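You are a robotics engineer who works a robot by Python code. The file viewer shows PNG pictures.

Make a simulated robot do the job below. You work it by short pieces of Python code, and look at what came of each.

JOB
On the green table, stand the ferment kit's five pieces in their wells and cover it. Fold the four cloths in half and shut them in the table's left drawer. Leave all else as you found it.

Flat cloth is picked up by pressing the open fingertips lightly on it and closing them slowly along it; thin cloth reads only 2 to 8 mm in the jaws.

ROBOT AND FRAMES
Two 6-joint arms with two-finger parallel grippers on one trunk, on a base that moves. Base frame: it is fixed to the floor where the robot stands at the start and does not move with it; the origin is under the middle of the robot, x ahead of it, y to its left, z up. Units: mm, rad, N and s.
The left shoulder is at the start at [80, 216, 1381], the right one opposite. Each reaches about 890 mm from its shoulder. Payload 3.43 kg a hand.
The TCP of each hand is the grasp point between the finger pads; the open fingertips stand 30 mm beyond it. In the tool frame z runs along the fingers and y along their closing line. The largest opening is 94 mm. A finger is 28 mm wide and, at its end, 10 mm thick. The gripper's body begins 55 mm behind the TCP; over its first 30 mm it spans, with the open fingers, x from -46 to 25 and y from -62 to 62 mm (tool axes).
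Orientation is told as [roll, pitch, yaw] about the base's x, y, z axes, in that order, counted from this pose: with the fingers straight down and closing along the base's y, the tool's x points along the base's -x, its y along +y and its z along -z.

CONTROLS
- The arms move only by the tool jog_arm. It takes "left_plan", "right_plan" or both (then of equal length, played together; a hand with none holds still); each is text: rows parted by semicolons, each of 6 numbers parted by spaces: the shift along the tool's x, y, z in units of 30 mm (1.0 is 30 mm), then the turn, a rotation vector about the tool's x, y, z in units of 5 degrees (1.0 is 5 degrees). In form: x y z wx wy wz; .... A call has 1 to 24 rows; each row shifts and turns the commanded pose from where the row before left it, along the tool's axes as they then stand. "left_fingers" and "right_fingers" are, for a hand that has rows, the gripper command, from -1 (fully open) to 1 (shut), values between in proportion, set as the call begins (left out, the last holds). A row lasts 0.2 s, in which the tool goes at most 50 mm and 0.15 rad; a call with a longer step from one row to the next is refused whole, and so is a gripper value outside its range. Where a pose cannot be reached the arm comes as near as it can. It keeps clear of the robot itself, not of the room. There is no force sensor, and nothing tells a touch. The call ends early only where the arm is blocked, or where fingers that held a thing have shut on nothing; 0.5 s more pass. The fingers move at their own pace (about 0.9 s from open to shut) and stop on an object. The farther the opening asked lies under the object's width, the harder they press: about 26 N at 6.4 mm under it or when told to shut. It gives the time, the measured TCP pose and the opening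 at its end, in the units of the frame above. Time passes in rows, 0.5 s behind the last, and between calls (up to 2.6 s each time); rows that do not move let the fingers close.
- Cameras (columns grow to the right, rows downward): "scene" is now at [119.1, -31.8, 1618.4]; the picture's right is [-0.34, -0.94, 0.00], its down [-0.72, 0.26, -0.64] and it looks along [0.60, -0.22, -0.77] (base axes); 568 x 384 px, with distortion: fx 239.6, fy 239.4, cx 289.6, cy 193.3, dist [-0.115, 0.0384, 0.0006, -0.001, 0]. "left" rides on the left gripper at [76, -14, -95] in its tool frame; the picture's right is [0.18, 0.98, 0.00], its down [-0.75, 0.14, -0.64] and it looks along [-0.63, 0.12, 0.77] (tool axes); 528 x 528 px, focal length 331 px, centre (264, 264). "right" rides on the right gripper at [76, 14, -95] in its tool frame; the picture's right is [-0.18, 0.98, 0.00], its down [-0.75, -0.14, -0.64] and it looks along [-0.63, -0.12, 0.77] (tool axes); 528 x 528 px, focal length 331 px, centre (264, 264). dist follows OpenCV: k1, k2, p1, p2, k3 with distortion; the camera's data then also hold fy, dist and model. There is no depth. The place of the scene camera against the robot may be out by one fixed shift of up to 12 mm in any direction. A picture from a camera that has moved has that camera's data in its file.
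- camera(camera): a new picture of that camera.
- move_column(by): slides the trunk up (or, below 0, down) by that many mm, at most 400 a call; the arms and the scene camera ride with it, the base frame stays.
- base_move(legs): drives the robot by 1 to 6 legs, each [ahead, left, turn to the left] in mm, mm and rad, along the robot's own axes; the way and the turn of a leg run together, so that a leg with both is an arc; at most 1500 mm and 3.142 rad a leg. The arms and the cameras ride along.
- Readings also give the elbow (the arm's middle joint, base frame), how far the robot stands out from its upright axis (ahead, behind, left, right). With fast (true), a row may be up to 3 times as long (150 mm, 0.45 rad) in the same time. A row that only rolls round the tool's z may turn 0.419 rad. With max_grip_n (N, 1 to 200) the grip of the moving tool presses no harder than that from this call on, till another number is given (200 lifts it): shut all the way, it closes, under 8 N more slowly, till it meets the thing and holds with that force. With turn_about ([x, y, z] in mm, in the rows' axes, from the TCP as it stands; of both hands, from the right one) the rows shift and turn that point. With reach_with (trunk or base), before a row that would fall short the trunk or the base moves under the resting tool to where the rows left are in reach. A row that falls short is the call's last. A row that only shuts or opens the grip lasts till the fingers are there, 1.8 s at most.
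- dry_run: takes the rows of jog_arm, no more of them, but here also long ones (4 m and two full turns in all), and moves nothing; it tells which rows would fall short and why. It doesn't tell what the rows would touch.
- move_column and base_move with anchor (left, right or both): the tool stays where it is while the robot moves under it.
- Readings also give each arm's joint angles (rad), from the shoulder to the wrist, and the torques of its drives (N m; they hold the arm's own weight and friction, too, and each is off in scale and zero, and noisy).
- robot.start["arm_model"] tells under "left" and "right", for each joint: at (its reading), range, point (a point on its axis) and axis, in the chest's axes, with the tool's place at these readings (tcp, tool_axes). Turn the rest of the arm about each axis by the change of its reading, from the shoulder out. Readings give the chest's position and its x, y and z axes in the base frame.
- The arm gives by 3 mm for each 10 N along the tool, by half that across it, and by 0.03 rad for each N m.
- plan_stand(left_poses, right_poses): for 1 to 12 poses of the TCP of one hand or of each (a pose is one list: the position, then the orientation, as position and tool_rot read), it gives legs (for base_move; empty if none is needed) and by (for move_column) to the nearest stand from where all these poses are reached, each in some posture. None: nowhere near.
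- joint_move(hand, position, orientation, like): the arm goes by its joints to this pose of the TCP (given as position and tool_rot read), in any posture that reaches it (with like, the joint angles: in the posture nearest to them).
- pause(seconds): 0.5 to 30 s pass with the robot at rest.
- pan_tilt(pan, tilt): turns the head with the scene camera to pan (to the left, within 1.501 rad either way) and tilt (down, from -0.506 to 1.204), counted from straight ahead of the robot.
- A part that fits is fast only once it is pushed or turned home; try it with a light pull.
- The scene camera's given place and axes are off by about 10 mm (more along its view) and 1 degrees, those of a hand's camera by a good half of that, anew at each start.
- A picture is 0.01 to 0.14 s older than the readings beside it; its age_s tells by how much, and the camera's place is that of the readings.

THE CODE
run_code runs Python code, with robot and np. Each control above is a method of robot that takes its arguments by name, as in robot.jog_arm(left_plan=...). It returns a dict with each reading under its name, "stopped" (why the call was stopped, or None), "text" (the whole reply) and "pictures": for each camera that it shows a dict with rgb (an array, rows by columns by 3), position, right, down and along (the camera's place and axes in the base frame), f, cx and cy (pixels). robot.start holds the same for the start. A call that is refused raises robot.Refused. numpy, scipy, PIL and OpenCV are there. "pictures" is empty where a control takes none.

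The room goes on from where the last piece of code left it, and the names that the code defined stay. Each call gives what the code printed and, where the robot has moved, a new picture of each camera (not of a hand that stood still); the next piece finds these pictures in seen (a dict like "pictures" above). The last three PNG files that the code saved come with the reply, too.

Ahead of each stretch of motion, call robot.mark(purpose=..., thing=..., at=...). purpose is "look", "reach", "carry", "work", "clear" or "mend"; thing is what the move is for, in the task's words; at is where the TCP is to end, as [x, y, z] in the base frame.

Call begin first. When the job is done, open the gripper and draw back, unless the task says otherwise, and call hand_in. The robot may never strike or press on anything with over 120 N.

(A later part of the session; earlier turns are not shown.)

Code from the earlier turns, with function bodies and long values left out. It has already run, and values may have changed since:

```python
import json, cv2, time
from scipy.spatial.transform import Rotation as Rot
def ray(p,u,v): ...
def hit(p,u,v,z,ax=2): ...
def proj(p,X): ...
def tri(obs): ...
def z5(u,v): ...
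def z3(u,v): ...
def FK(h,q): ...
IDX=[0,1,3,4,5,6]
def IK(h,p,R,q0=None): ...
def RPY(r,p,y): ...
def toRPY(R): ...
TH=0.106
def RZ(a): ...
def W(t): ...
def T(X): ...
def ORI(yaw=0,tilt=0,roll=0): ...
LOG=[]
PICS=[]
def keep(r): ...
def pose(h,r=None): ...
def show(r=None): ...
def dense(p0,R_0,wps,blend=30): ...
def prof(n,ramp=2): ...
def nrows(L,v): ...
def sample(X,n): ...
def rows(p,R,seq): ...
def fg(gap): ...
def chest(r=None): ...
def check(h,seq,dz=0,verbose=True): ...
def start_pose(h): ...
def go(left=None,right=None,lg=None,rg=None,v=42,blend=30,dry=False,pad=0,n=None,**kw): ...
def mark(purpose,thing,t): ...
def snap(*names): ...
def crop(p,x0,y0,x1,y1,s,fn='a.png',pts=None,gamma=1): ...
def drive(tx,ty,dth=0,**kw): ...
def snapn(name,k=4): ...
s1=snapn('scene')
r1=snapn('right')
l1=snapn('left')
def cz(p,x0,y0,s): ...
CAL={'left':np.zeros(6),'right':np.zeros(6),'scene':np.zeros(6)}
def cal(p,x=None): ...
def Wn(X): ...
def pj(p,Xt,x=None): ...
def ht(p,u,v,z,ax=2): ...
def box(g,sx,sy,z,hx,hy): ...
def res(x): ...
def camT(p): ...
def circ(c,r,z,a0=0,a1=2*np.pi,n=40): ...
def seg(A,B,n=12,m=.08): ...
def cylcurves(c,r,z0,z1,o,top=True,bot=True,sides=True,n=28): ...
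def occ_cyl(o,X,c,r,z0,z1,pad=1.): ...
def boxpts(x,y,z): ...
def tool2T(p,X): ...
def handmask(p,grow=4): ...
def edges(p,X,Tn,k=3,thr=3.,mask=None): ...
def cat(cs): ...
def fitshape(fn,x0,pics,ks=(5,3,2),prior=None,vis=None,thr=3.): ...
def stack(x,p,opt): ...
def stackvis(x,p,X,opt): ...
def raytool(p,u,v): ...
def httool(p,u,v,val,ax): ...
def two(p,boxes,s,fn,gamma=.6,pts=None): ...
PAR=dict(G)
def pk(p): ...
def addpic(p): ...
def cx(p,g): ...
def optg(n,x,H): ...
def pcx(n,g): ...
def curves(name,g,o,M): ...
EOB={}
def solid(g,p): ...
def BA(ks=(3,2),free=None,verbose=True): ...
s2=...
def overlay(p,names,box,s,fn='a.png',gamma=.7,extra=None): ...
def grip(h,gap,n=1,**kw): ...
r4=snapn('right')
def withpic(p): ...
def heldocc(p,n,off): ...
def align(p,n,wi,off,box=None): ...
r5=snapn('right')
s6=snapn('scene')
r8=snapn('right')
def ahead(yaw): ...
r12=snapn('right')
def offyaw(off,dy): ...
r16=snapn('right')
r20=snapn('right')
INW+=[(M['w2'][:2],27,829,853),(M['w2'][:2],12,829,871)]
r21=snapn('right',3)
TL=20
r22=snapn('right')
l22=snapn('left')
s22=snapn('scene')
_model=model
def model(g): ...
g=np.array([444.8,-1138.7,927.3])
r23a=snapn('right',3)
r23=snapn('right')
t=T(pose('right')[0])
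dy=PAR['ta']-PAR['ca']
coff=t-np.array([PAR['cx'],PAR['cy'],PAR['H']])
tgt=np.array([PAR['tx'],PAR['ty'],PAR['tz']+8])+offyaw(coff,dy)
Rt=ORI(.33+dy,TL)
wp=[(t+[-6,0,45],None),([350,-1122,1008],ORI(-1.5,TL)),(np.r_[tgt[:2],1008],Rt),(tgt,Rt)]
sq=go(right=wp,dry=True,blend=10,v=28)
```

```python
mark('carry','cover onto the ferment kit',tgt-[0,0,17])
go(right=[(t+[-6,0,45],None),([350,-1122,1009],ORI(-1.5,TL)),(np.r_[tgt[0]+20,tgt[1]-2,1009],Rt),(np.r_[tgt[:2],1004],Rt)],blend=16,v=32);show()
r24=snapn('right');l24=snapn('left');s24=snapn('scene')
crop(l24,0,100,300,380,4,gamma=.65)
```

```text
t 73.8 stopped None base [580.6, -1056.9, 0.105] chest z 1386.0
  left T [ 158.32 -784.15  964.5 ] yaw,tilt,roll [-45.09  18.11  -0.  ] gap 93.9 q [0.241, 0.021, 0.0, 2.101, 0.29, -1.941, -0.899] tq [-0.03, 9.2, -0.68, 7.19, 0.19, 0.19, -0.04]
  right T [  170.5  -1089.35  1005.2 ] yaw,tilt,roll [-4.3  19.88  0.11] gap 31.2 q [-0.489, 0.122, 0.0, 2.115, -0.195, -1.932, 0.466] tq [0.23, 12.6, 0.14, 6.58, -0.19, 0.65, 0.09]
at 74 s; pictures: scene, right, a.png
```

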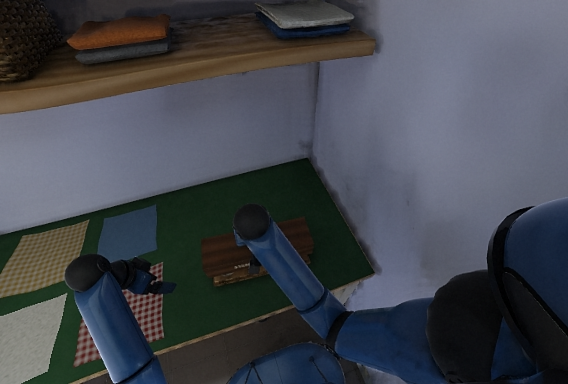

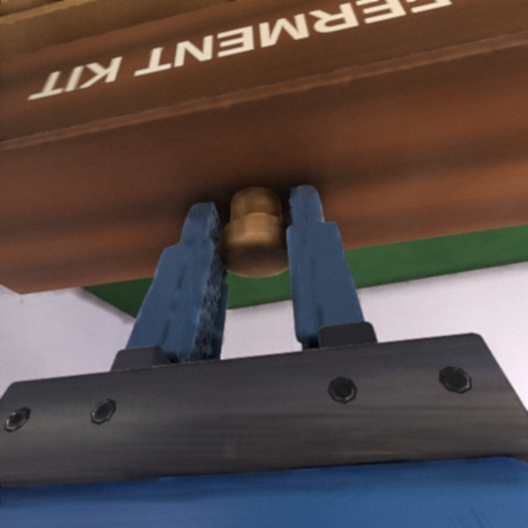

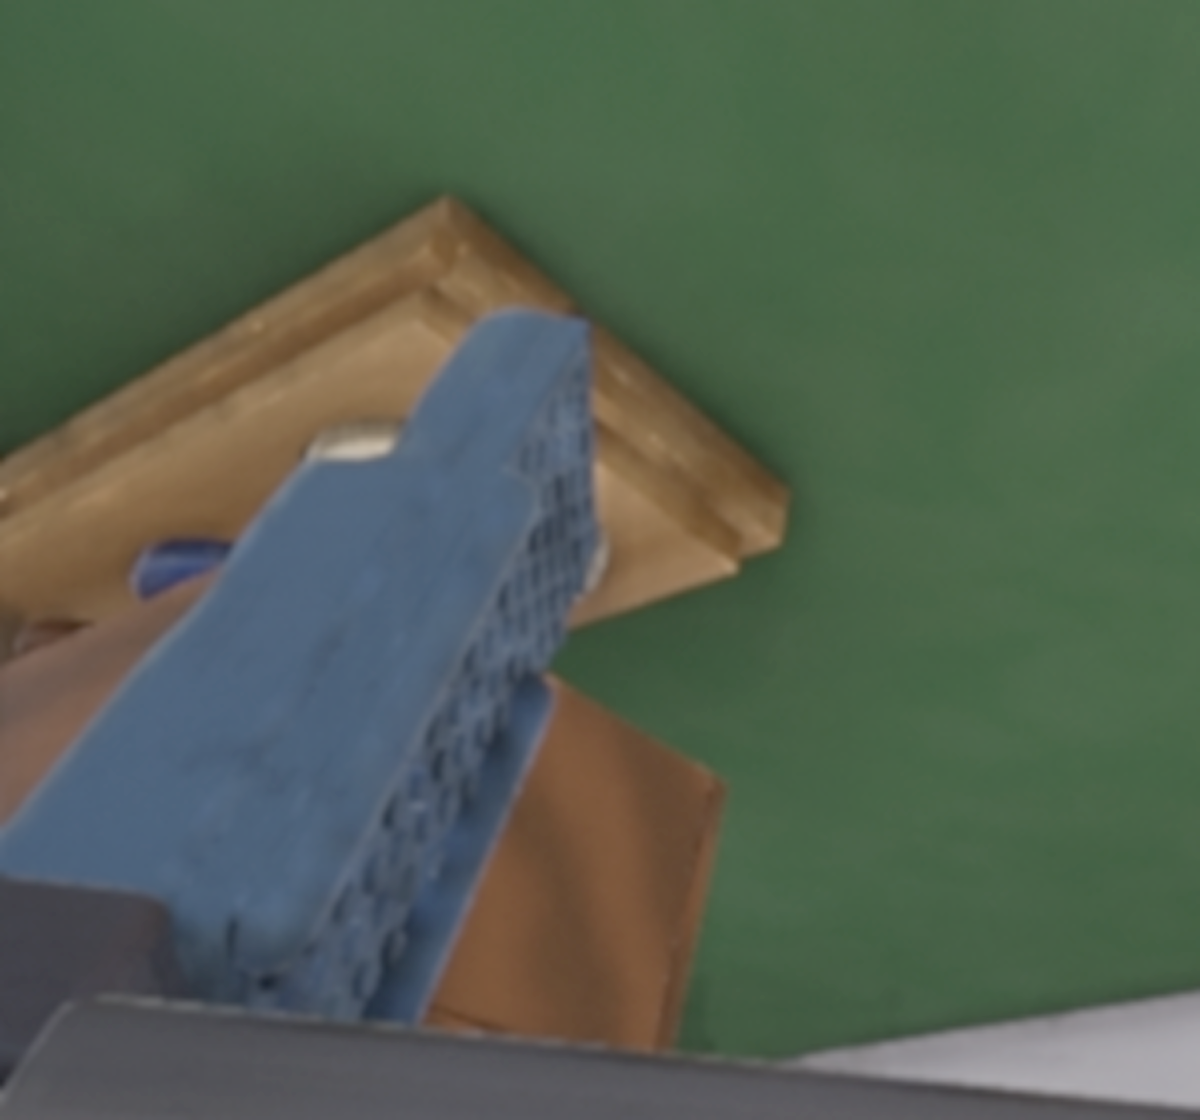

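```python
go(right=[(tgt-[0,0,2],Rt)],v=16);show()
r25=snapn('right');l25=snapn('left');s25=snapn('scene')
def coverM(c,H):
    M={}
    for n,(sx,sy) in dict(FL=(-1,1),FR=(-1,-1),BL=(1,1),BR=(1,-1)).items():
        M['cb'+n]=box(c,sx,sy,H,PAR['chx'],PAR['chy']);M['c'+n]=box(c,sx,sy,H+PAR['cz']-PAR['H'],PAR['chx'],PAR['chy'])
    return M
t=T(pose('right')[0]);c0=t-offyaw(coff,dy);Mc=coverM(np.r_[c0[:2],PAR['ta']],c0[2]);print(c0)
def lines(M,names,n=60): return np.concatenate([seg(M[k.split('-')[0]],M[k.split('-')[1]],n,0)[0] for k in names])
M=model(PAR)
X=np.r_[lines(Mc,['cbFL-cbFR','cbFL-cbBL','cbBL-cBL','cBL-cBR','cFL-cBL']),lines(M,['lbFL-lbFR','lbFL-lbBL','lbBL-lBL','trFL-trBL'])]
crop(l25,0,130,260,360,5,pts=proj(cal(l25,cx(l22,PAR)),Wn(X)),gamma=.65)
X=np.r_[lines(Mc,['cbFL-cbFR','cBL-cBR','cFL-cFR']),lines(M,['lbFL-lbFR','trFL-trFR'])]
crop(r25,0,0,300,160,5,'b.png',pts=pj(r25,X),gamma=.65)
crop(s25,195,205,325,295,10,'c.png',gamma=.6)
```

```text
t 75.5 stopped None base [580.6, -1056.9, 0.105] chest z 1386.0
  left T [ 158.24 -784.04  964.5 ] yaw,tilt,roll [-45.09  18.11  -0.  ] gap 93.9 q [0.241, 0.021, 0.0, 2.101, 0.29, -1.941, -0.899] tq [-0.18, 8.98, -0.83, 7.47, 0.18, 0.18, 0.0]
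  right T [  170.48 -1088.65   958.3 ] yaw,tilt,roll [-4.76 19.88  0.  ] gap 31.2 q [-0.49, 0.063, 0.0, 2.025, -0.19, -1.787, 0.506] tq [0.19, 11.79, -0.1, 7.44, -0.23, 0.54, 0.06]
[  175.6  -1088.56   854.12]
at 75 s; pictures: scene, right, a.png, b.png, c.png
```

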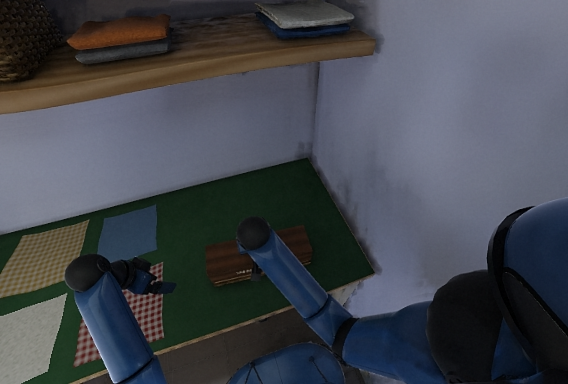

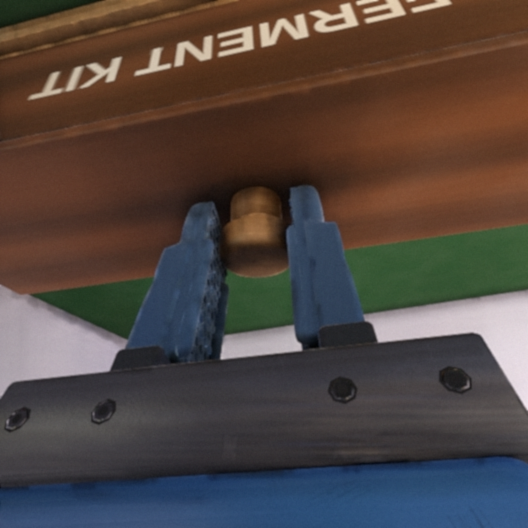

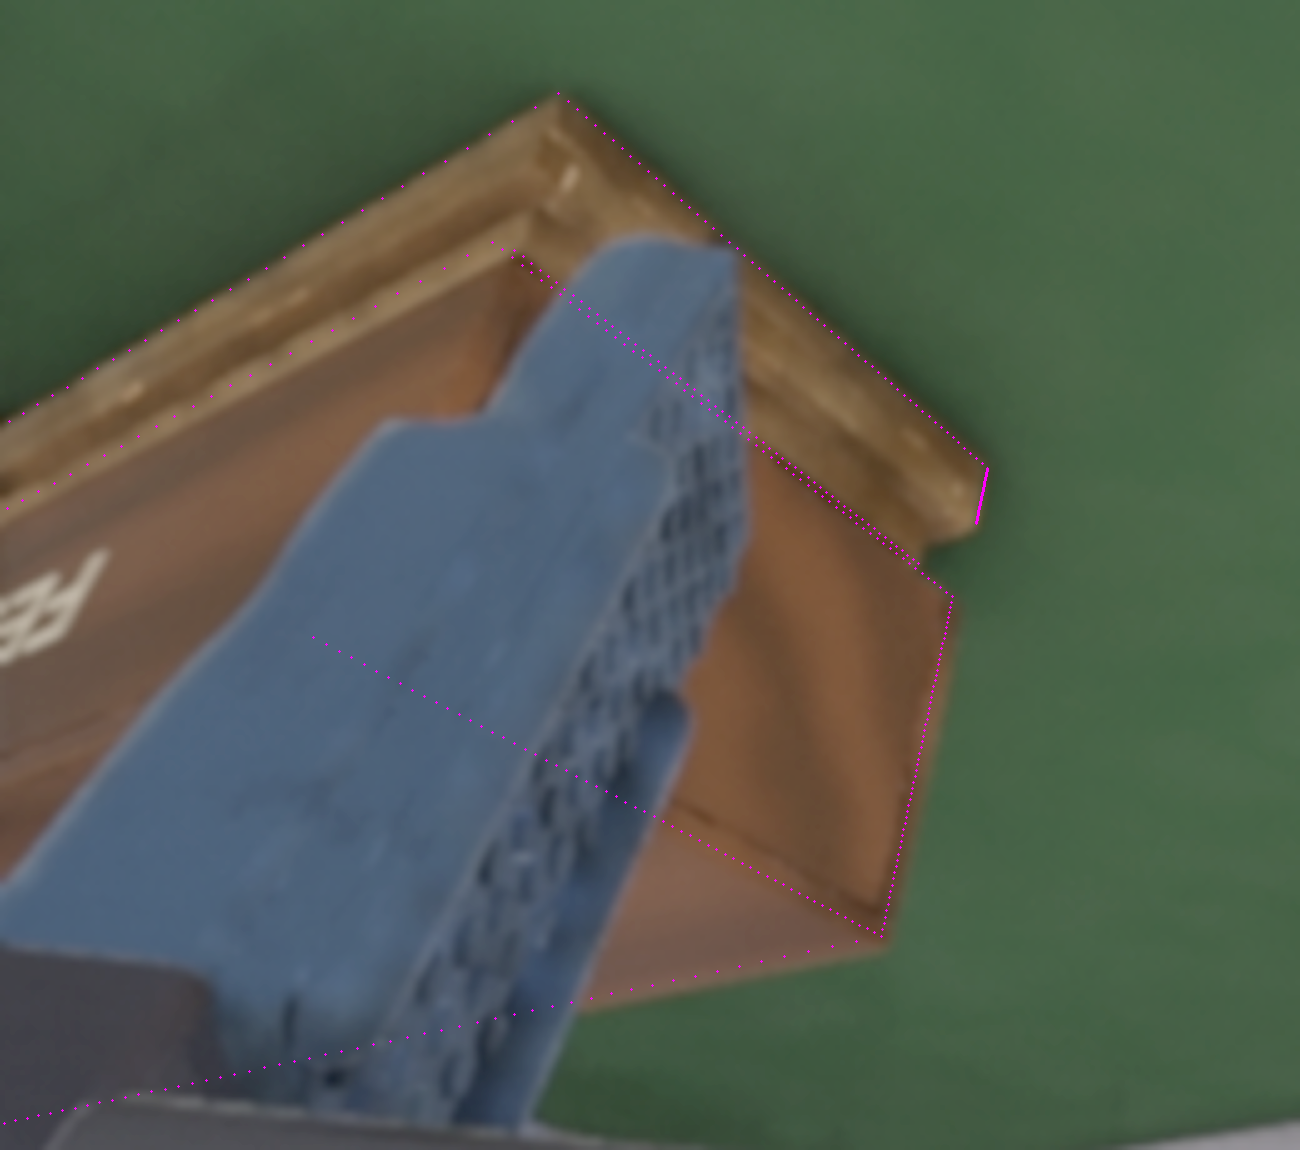

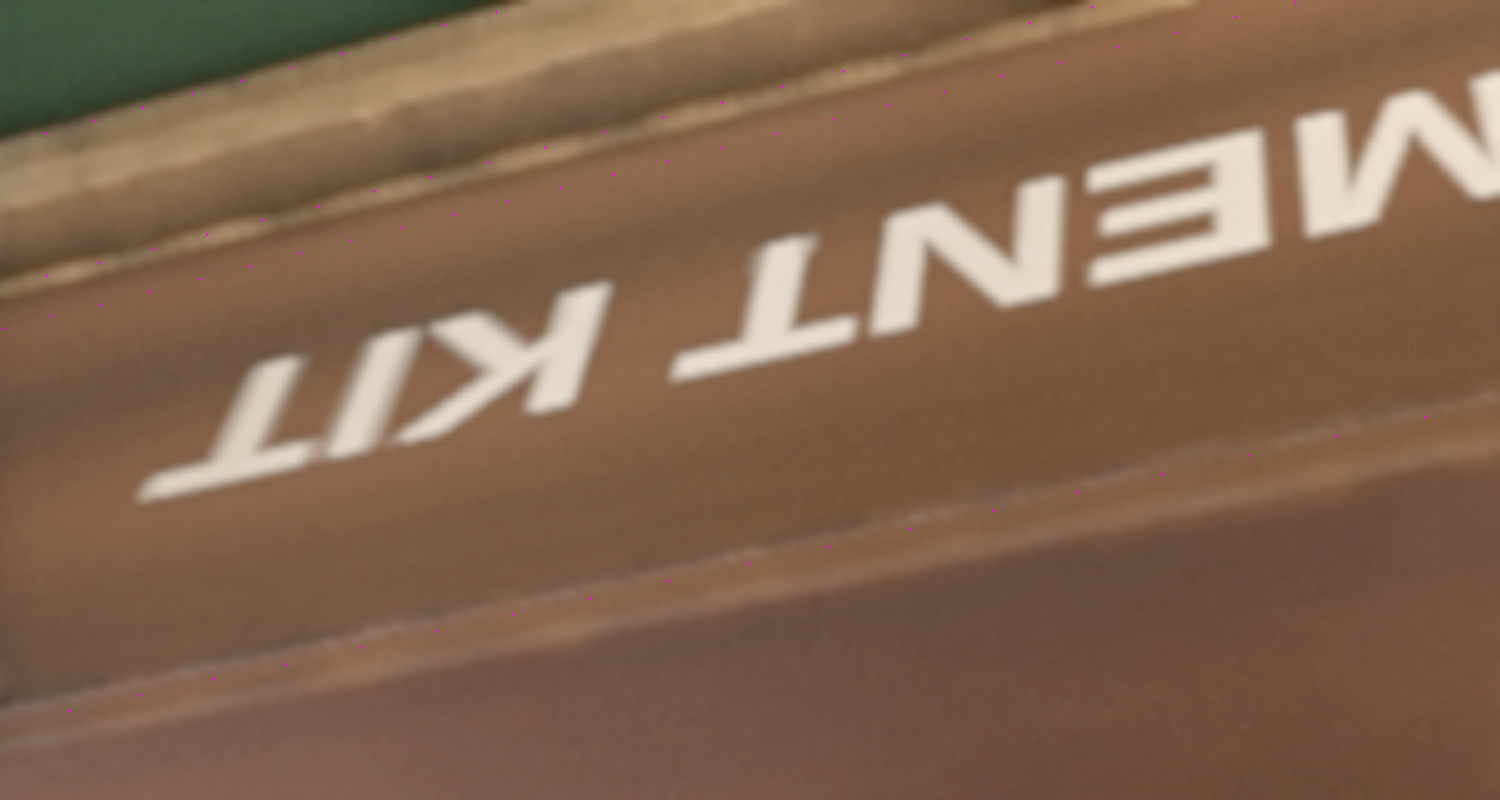

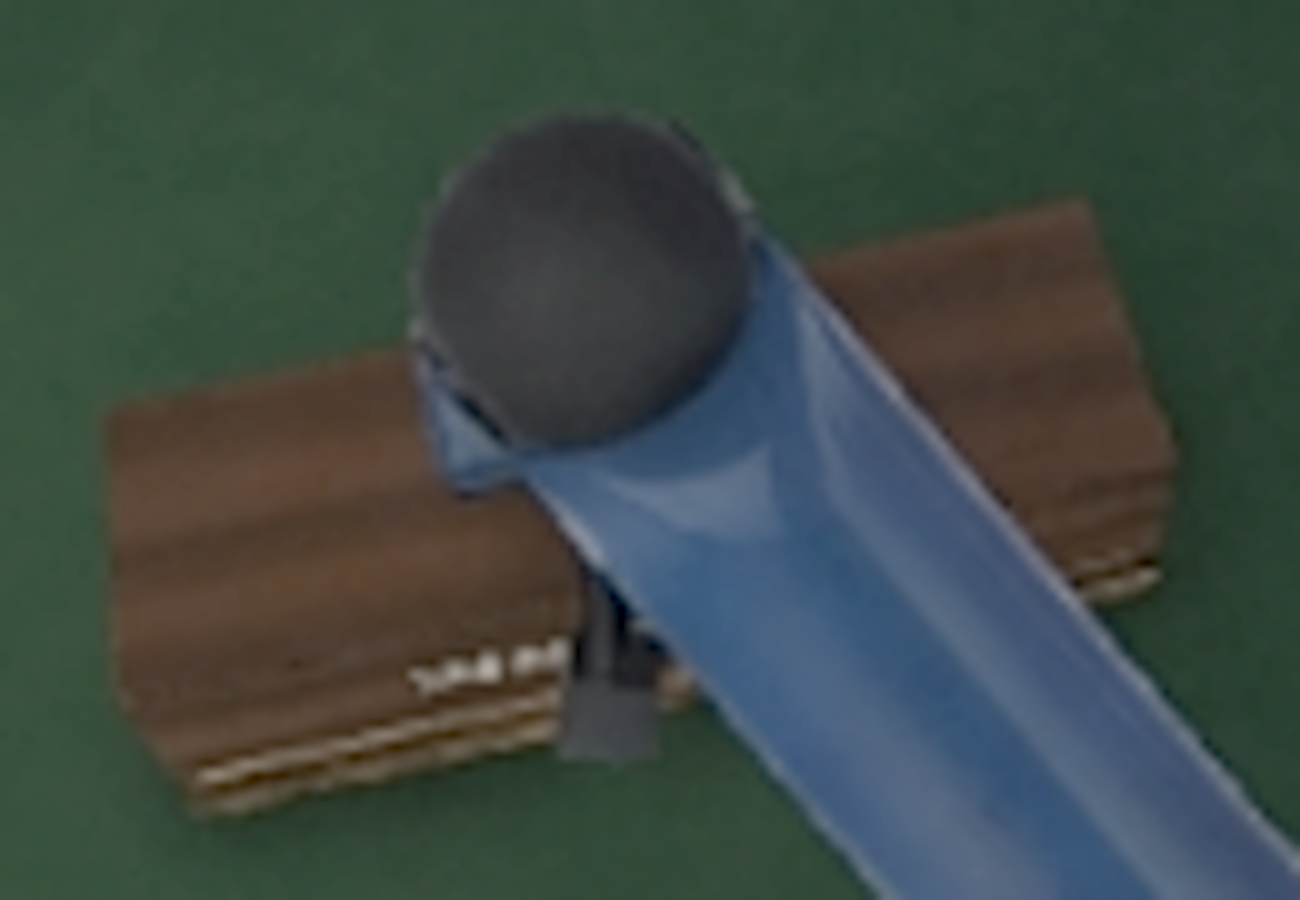

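```python
def coverfit(rp,lp,c0):
    M=model(PAR)
    def cm(x):
        Mc={}
        for n,(sx,sy) in dict(FL=(-1,1),FR=(-1,-1),BL=(1,1),BR=(1,-1)).items():
            dz=sy*x[5]
            Mc['cb'+n]=box(x[:3],sx,sy,x[3]+dz,x[4],PAR['chy']);Mc['c'+n]=box(x[:3],sx,sy,x[3]+dz+x[6],x[4],PAR['chy'])
        return Mc
    def fn(x,p):
        Mc=cm(x)
        N=['cbFL-cbFR','cbFL-cbBL','cbBL-cBL','cBL-cBR'] if p['name']=='left' else ['cbFL-cbFR','cBL-cBR']
        return [seg(Mc[k.split('-')[0]],Mc[k.split('-')[1]],60 if 'R' in k else 24,.02) for k in N]
    old=dict(CAL);CAL['left']=cx(lp,PAR);CAL['right']=cx(rp,PAR)
    x,e,D=fitshape(fn,[c0[0]+1,c0[1],PAR['ta']-.2,c0[2],PAR['chx'],0,PAR['cz']-PAR['H']],[rp,lp],ks=(3,2,2),prior=[3,3,1,.7,.4,.7,.5])
    crop(lp,0,130,260,360,4,pts=pj(lp,cat(fn(x,lp))[0])[D[1][3]],gamma=.65);crop(rp,0,0,528,300,2,'b.png',pts=pj(rp,cat(fn(x,rp))[0])[D[0][3]],gamma=.65)
    CAL.update(old);print(x,e,[d[3].sum() for d in D]);return x
l25['standing']=[];r25['standing']=[]
EOB[l25['id']]=(l25,['lbFL-lbFR','lbFL-lbBL']);EOB[r25['id']]=(r25,['lbFL-lbFR'])
D=BA(ks=(3,2),free=lambda k:k.startswith((pk(l25)+'_',pk(r25)+'_')),verbose=False)
xc=coverfit(r25,l25,c0);print('need',PAR['tx']-xc[0],PAR['ty']-xc[1],PAR['ta']-xc[2])
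```

```text
[  176.15 -1087.14    -5.32   854.18    48.68    -0.25    69.72] 0.24582633536509768 [np.int64(50), np.int64(75)]
need -0.36659609183593034 -1.0284112941760668 0.7993849388285073
at 75 s; pictures: a.png, b.png
```

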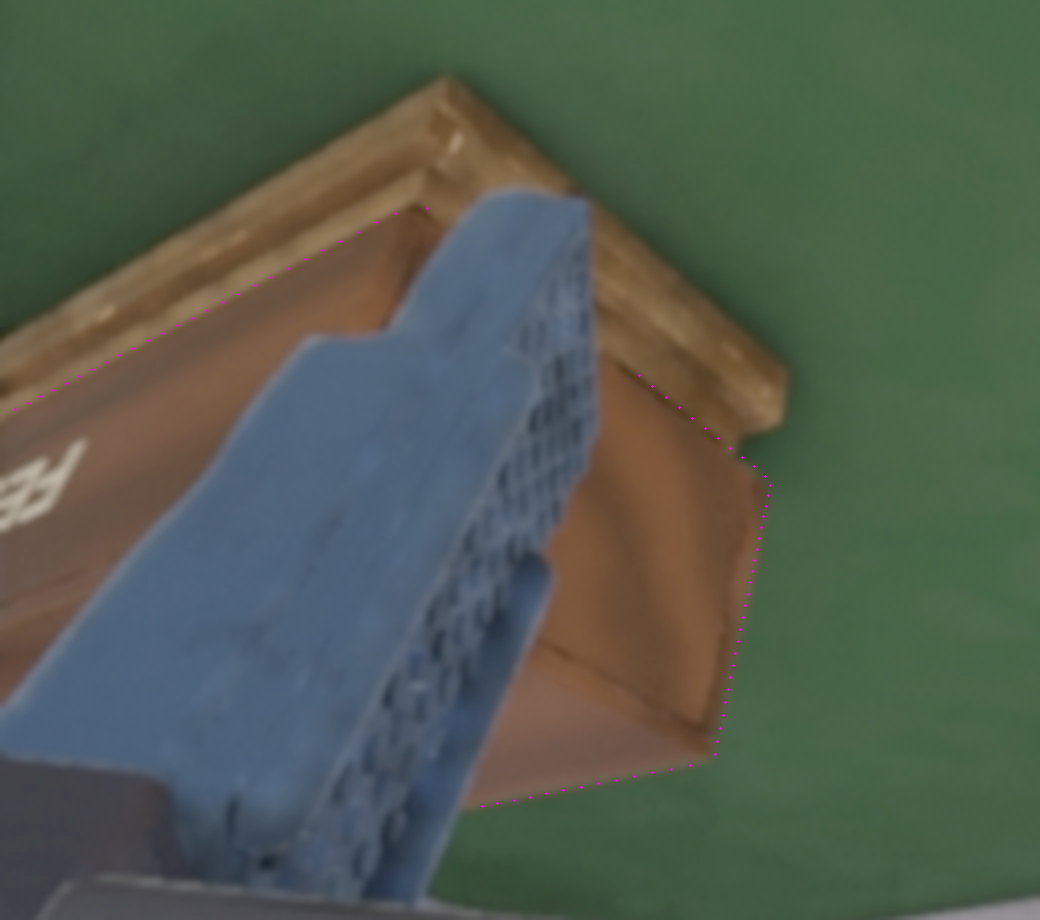

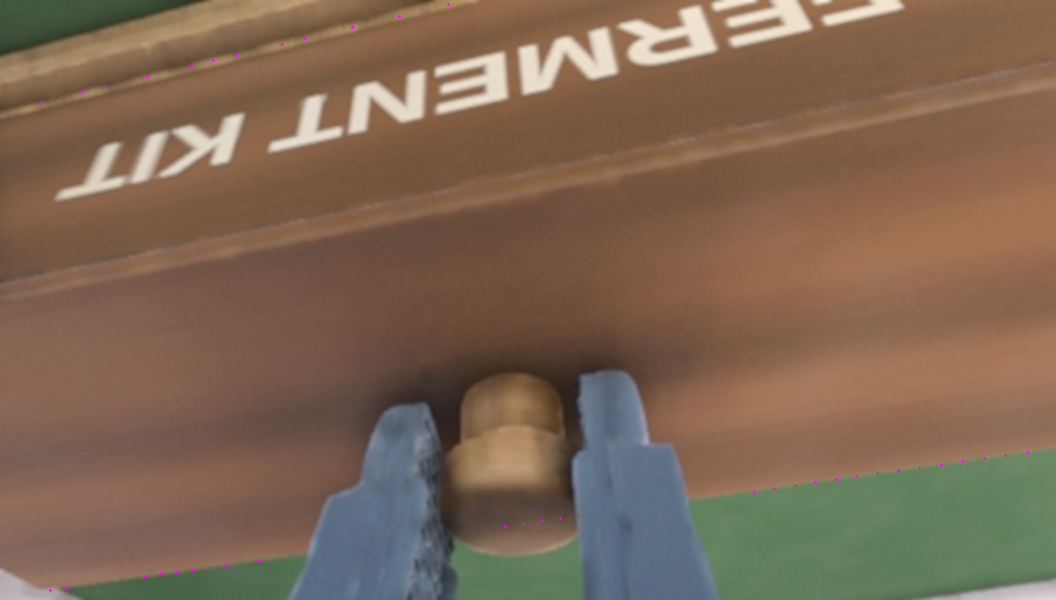

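```python
def coverfit(rp,lp,x0,ks=(1.5,1.25)):
    def cm(x):
        Mc={}
        for n,(sx,sy) in dict(FL=(-1,1),FR=(-1,-1),BL=(1,1),BR=(1,-1)).items():
            dz=sy*x[5]
            Mc['cb'+n]=box(x[:3],sx,sy,x[3]+dz,x[4],PAR['chy']);Mc['c'+n]=box(x[:3],sx,sy,x[3]+dz+x[6],x[4],PAR['chy'])
        return Mc
    def fn(x,p):
        Mc=cm(x)
        N=['cbFL-cbFR','cbFL-cbBL','cbBL-cBL','cBL-cBR'] if p['name']=='left' else ['cbFL-cbFR','cBL-cBR']
        return [seg(Mc[k.split('-')[0]],Mc[k.split('-')[1]],60 if 'R' in k else 24,.02) for k in N]
    old=dict(CAL);CAL['left']=cx(lp,PAR);CAL['right']=cx(rp,PAR)
    x,e,D=fitshape(fn,x0,[rp,lp],ks=ks,prior=[3,3,1,.7,.4,.7,1])
    crop(lp,0,130,260,360,4,pts=pj(lp,cat(fn(x,lp))[0])[D[1][3]],gamma=.65);crop(rp,0,0,260,100,5,'b.png',pts=pj(rp,cat(fn(x,rp))[0])[D[0][3]],gamma=.65)
    CAL.update(old);print(x,e,[d[3].sum() for d in D]);return x
xc=coverfit(r25,l25,[177.3,-1087.8,-4.8,854.2,49,0,68.3]);print('need',PAR['tx']-xc[0],PAR['ty']-xc[1],PAR['ta']-xc[2])
```

```text
[  176.61 -1086.37    -4.87   854.18    48.46     0.44    69.61] 0.12658622233082473 [np.int64(51), np.int64(74)]
need -0.825848881223493 -1.79951271267646 0.35000252954498823
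at 75 s; pictures: a.png, b.png
```

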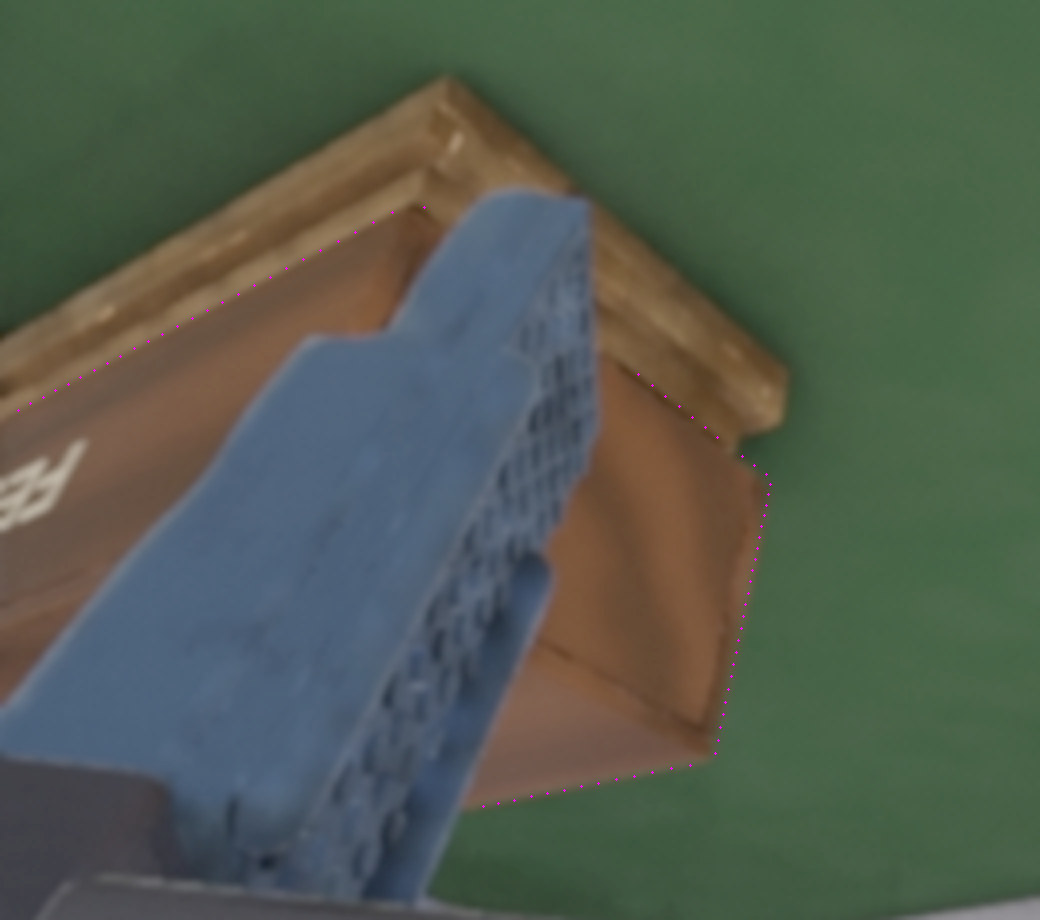

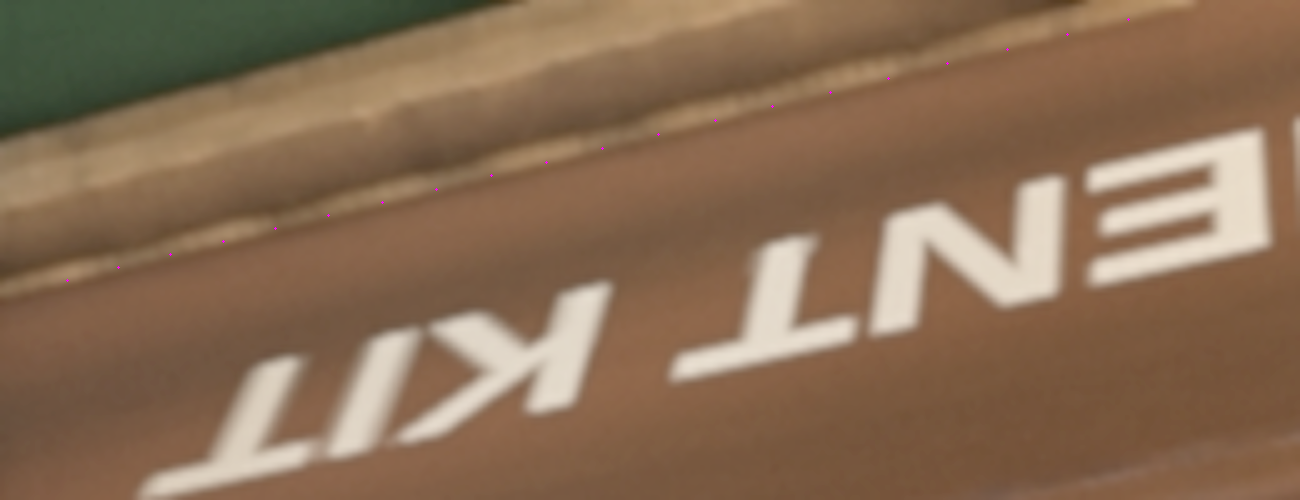

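```python
t,R=pose('right');t=T(t);R2=RZ(np.radians(.35))@R
go(right=[(t+[-.9,-.5,-3],R2),(t+[-.9,-.5,-14.5],R2)],v=4,blend=1);show()
r26=snapn('right');l26=snapn('left')
crop(l26,0,130,260,360,4,gamma=.65);crop(r26,0,0,260,100,5,'b.png',gamma=.65)
print(cv2.phaseCorrelate(cv2.cvtColor(r25['rgb'][:150,200:],cv2.COLOR_RGB2GRAY).astype(float),cv2.cvtColor(r26['rgb'][:150,200:],cv2.COLOR_RGB2GRAY).astype(float)))
```

```text
t 76.7 stopped None base [580.6, -1057.0, 0.105] chest z 1386.3
  left T [ 156.79 -784.39  965.1 ] yaw,tilt,roll [-45.09  18.22   0.11] gap 93.9 q [0.241, 0.021, 0.0, 2.101, 0.29, -1.939, -0.899] tq [-0.1, 9.04, -0.68, 7.07, 0.16, 0.23, -0.02]
  right T [  169.49 -1089.45   953.  ] yaw,tilt,roll [-4.3 20.8  0. ] gap 31.2 q [-0.492, 0.049, 0.0, 2.016, -0.195, -1.752, 0.501] tq [-0.55, 3.01, -0.03, 0.16, 1.05, -0.32, 0.2]
((-0.3070556647265903, -1.745725382044924), 1.0271765136950919)
at 77 s; pictures: scene, right, a.png, b.png
```

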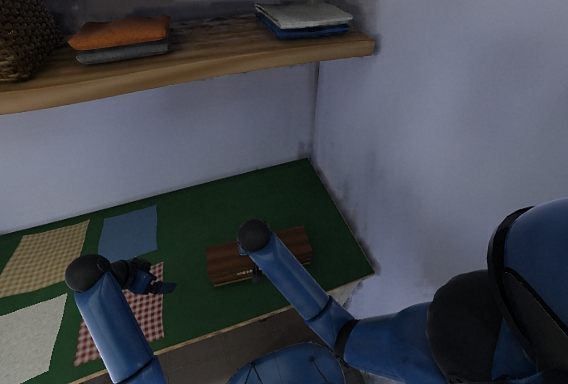

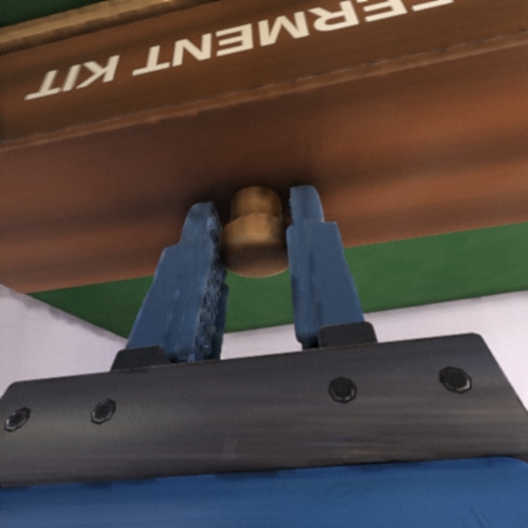

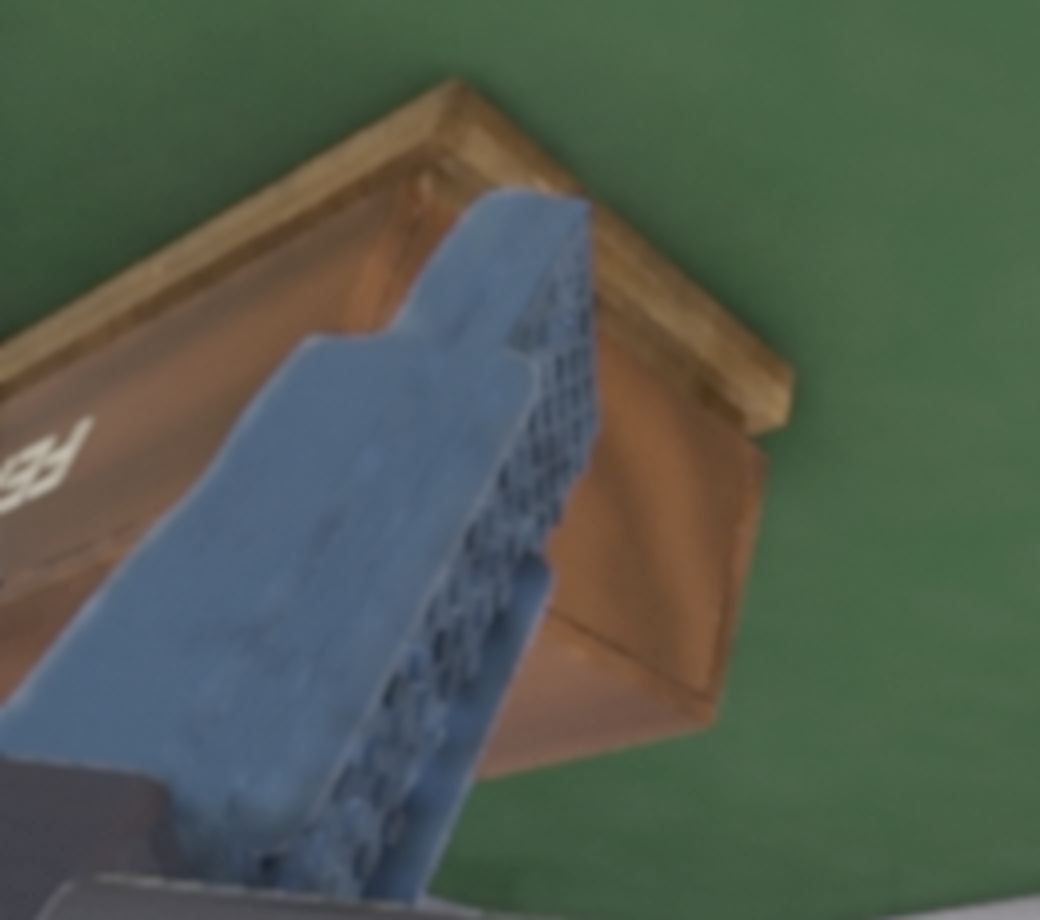

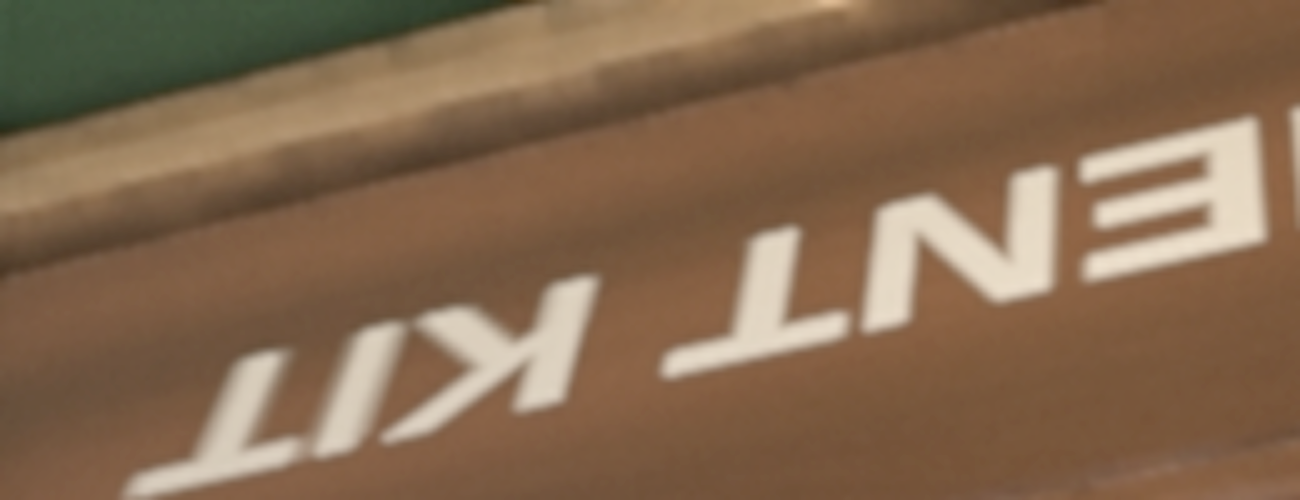

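```python
def jac(h,r):
    q=np.array(r[h+'_joint angles']);c,C=chest(r);p,R,_=FK(h,q);J=np.zeros((6,6))
    for j,i in enumerate(IDX):
        q2=q.copy();q2[i]+=1e-4;p2,R2,_=FK(h,q2)
        J[:3,j]=RZ(-TH)@C@(p2-p)/1e-4/1000;J[3:,j]=RZ(-TH)@C@Rot.from_matrix(R2@R.T).as_rotvec()/1e-4
    return J
def wrench(h,r,r0):
    dt=(np.array(r[h+'_joint torques'])-np.array(r0[h+'_joint torques']))[IDX]
    return -np.linalg.solve(jac(h,r).T,dt)
wv=wrench('right',r26['state'],r25['state']);print('F',wv[:3],'M about TCP',wv[3:])
l26['standing']=[];r26['standing']=[]
EOB[l26['id']]=(l26,['lbFL-lbFR','lbFL-lbBL']);EOB[r26['id']]=(r26,['lbFL-lbFR'])
D=BA(ks=(3,2),free=lambda k:k.startswith((pk(l26)+'_',pk(r26)+'_')),verbose=False)
print([round(PAR['%s_%d'%(pk(p),i)],2) for p in (l25,l26,r25,r26) for i in range(6)])
xc2=coverfit(r26,l26,[175.3,-1087.5,-4.5,848.2,48.6,0,69.3],ks=(2.5,1.5))
Fz=wv[:3];Mo=wv[3:]*1000;hz=-104
print('contact dy',(Mo[0]+hz*Fz[1])/Fz[2],'dx from TCP',(hz*Fz[0]-Mo[1])/Fz[2])
```

```text
F [ 1.47 -1.15 22.22] M about TCP [-0.51  0.57 -0.06]
[-0.08, -0.3, -0.13, 0.03, -0.03, 0.02, -0.06, -0.29, -0.12, 0.03, -0.03, 0.03, 0.03, 0.13, 0.12, -0.03, 0.01, 0.0, 0.02, 0.07, 0.07, -0.01, 0.01, -0.0]
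[  175.26 -1086.55    -4.23   848.08    48.28     0.17    70.49] 0.09246425160240129 [np.int64(48), np.int64(70)]
contact dy -17.632223448354424 dx from TCP -32.331617191019134
at 77 s; pictures: a.png, b.png
```

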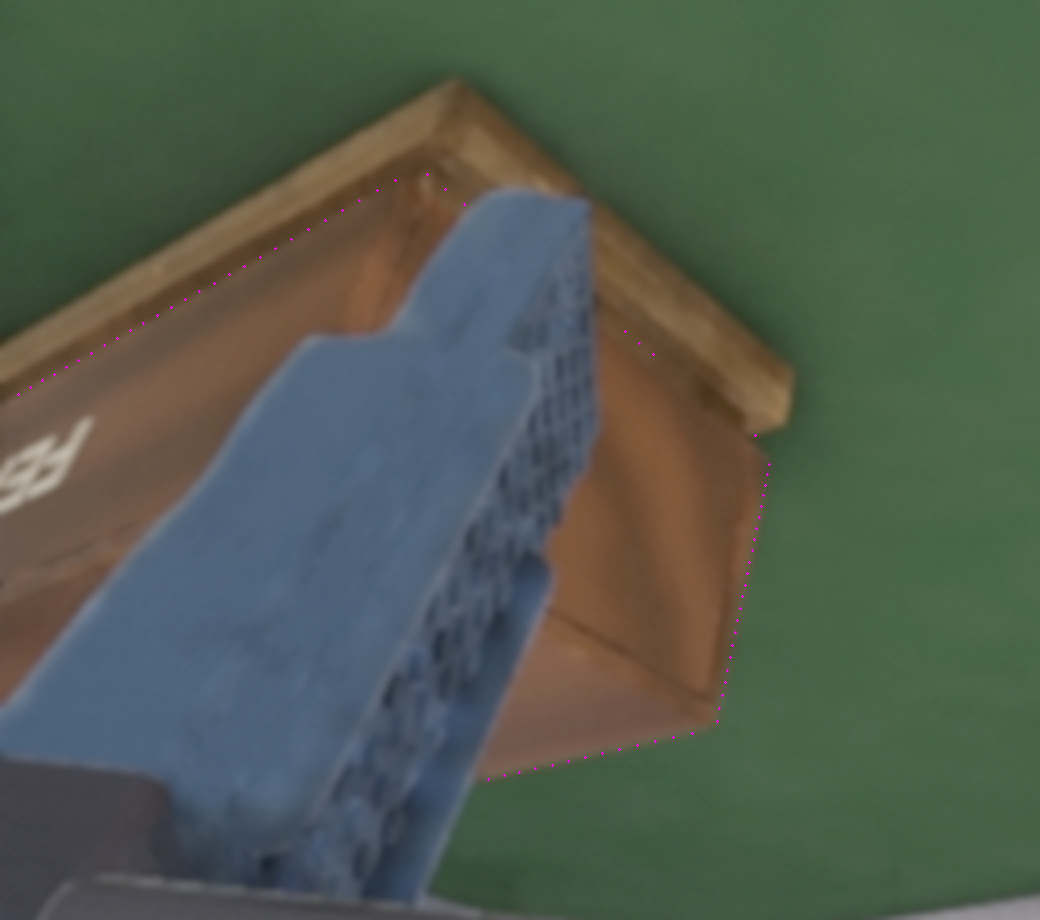

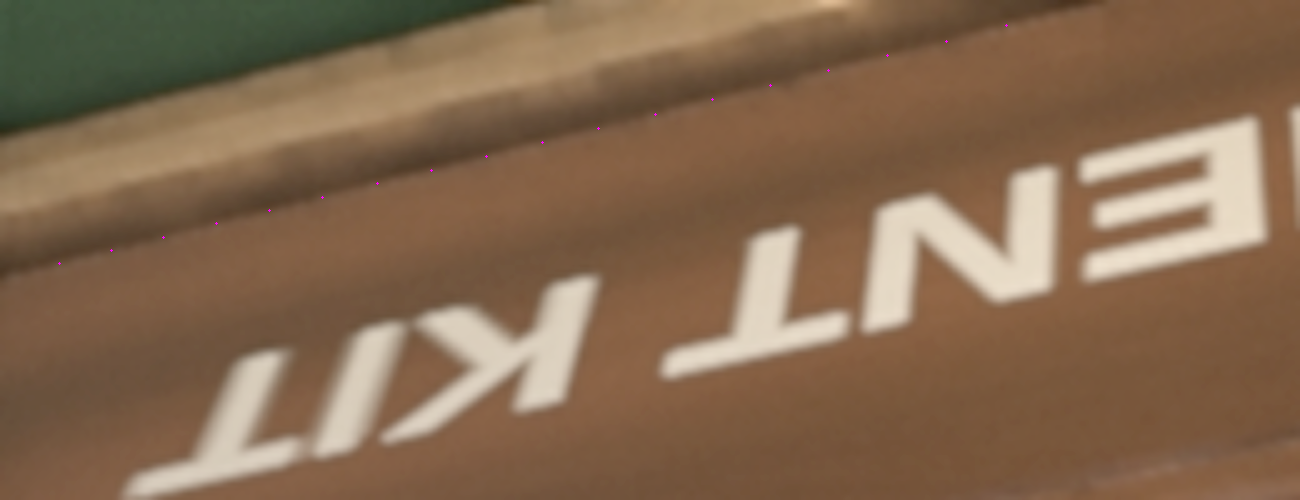

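```python
s26=snapn('scene',8)
def polyfit_box(p,x0,z,names,ks=(2,1.5),prior=None,zb=None,mask=None):
    def fn(x,p):
        Mc={}
        for n,(sx,sy) in dict(FL=(-1,1),FR=(-1,-1),BL=(1,1),BR=(1,-1)).items():
            Mc[n]=box(x[:3],sx,sy,z,x[3],x[4])
            if zb is not None: Mc['b'+n]=box(x[:3],sx,sy,zb,x[3],x[4])
        return [seg(Mc[k.split('-')[0]],Mc[k.split('-')[1]],80 if k[-1]!=k.split('-')[0][-1] else 24,.08) for k in names]
    vis=None if mask is None else (lambda x,p,X:mask(pj(p,X)))
    x,e,D=fitshape(fn,x0,[p],ks=ks,prior=prior,vis=vis,thr=1.5);return x,e,pj(p,cat(fn(x,p))[0])[D[0][3]]
for sp in (s6,s22,s2):
    x,e,pts=polyfit_box(sp,[175.8,-1088.2,-4.5,50,164.4],839.3,['FL-BL','FR-BR','bFL-bFR'],prior=[3,3,1,.01,2],zb=823.3,mask=lambda U:np.ones(len(U),bool));print('tray ledge',x,e,len(pts))
s8=LOG[-1]
cands=[p for p in PICS if p['name']=='scene'];print([(p['id'],p['t']) for p in cands])
x,e,pts=polyfit_box(s1,[175.8,-1088.2,-4.5,50,164.4],839.3,['FL-BL','bFL-bFR'],prior=[3,3,1,.01,.01],zb=823.3);print('s1',x,e)
for sp,zb in ((s26,848.6),(s25,854.2)):
    x,e,pts=polyfit_box(sp,[175.8,-1088.2,-4.5,48.6,163.5],zb+69,['FL-BL','FR-BR','BL-BR'],prior=[3,3,1,.01,2],mask=lambda U:(U[:,0]<232)|(U[:,0]>279));print('cover',x,e,len(pts))
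    if sp is s26: crop(s26,195,205,325,295,10,'a.png',gamma=.6,pts=pts)
crop(s22,195,215,325,305,10,'b.png',gamma=.6);crop(s2,195,215,325,305,10,'c.png',gamma=.6)
```

```text
tray ledge [  175.89 -1088.05    -4.13    50.     161.7 ] 0.12083874900967231 99
tray ledge [  175.65 -1091.72    -4.18    50.     165.59] 0.1228524471055529 114
tray ledge [  175.44 -1091.85    -4.27    50.     165.59] 0.10972908828757026 112
[(0, 3.7), (1, 9.9), (6, 14.4), (13, 25.3), (31, 68.1), (37, 73.8), (40, 75.5), (43, 76.7)]
s1 [  175.92 -1091.09    -4.46    50.     164.4 ] 0.2508265169683499
cover [  178.21 -1089.98    -4.19    48.6    164.01] 0.055585191493795524 83
cover [  179.26 -1089.06    -4.81    48.6    163.89] 0.060762178599456554 83
at 77 s; pictures: a.png, b.png, c.png
```

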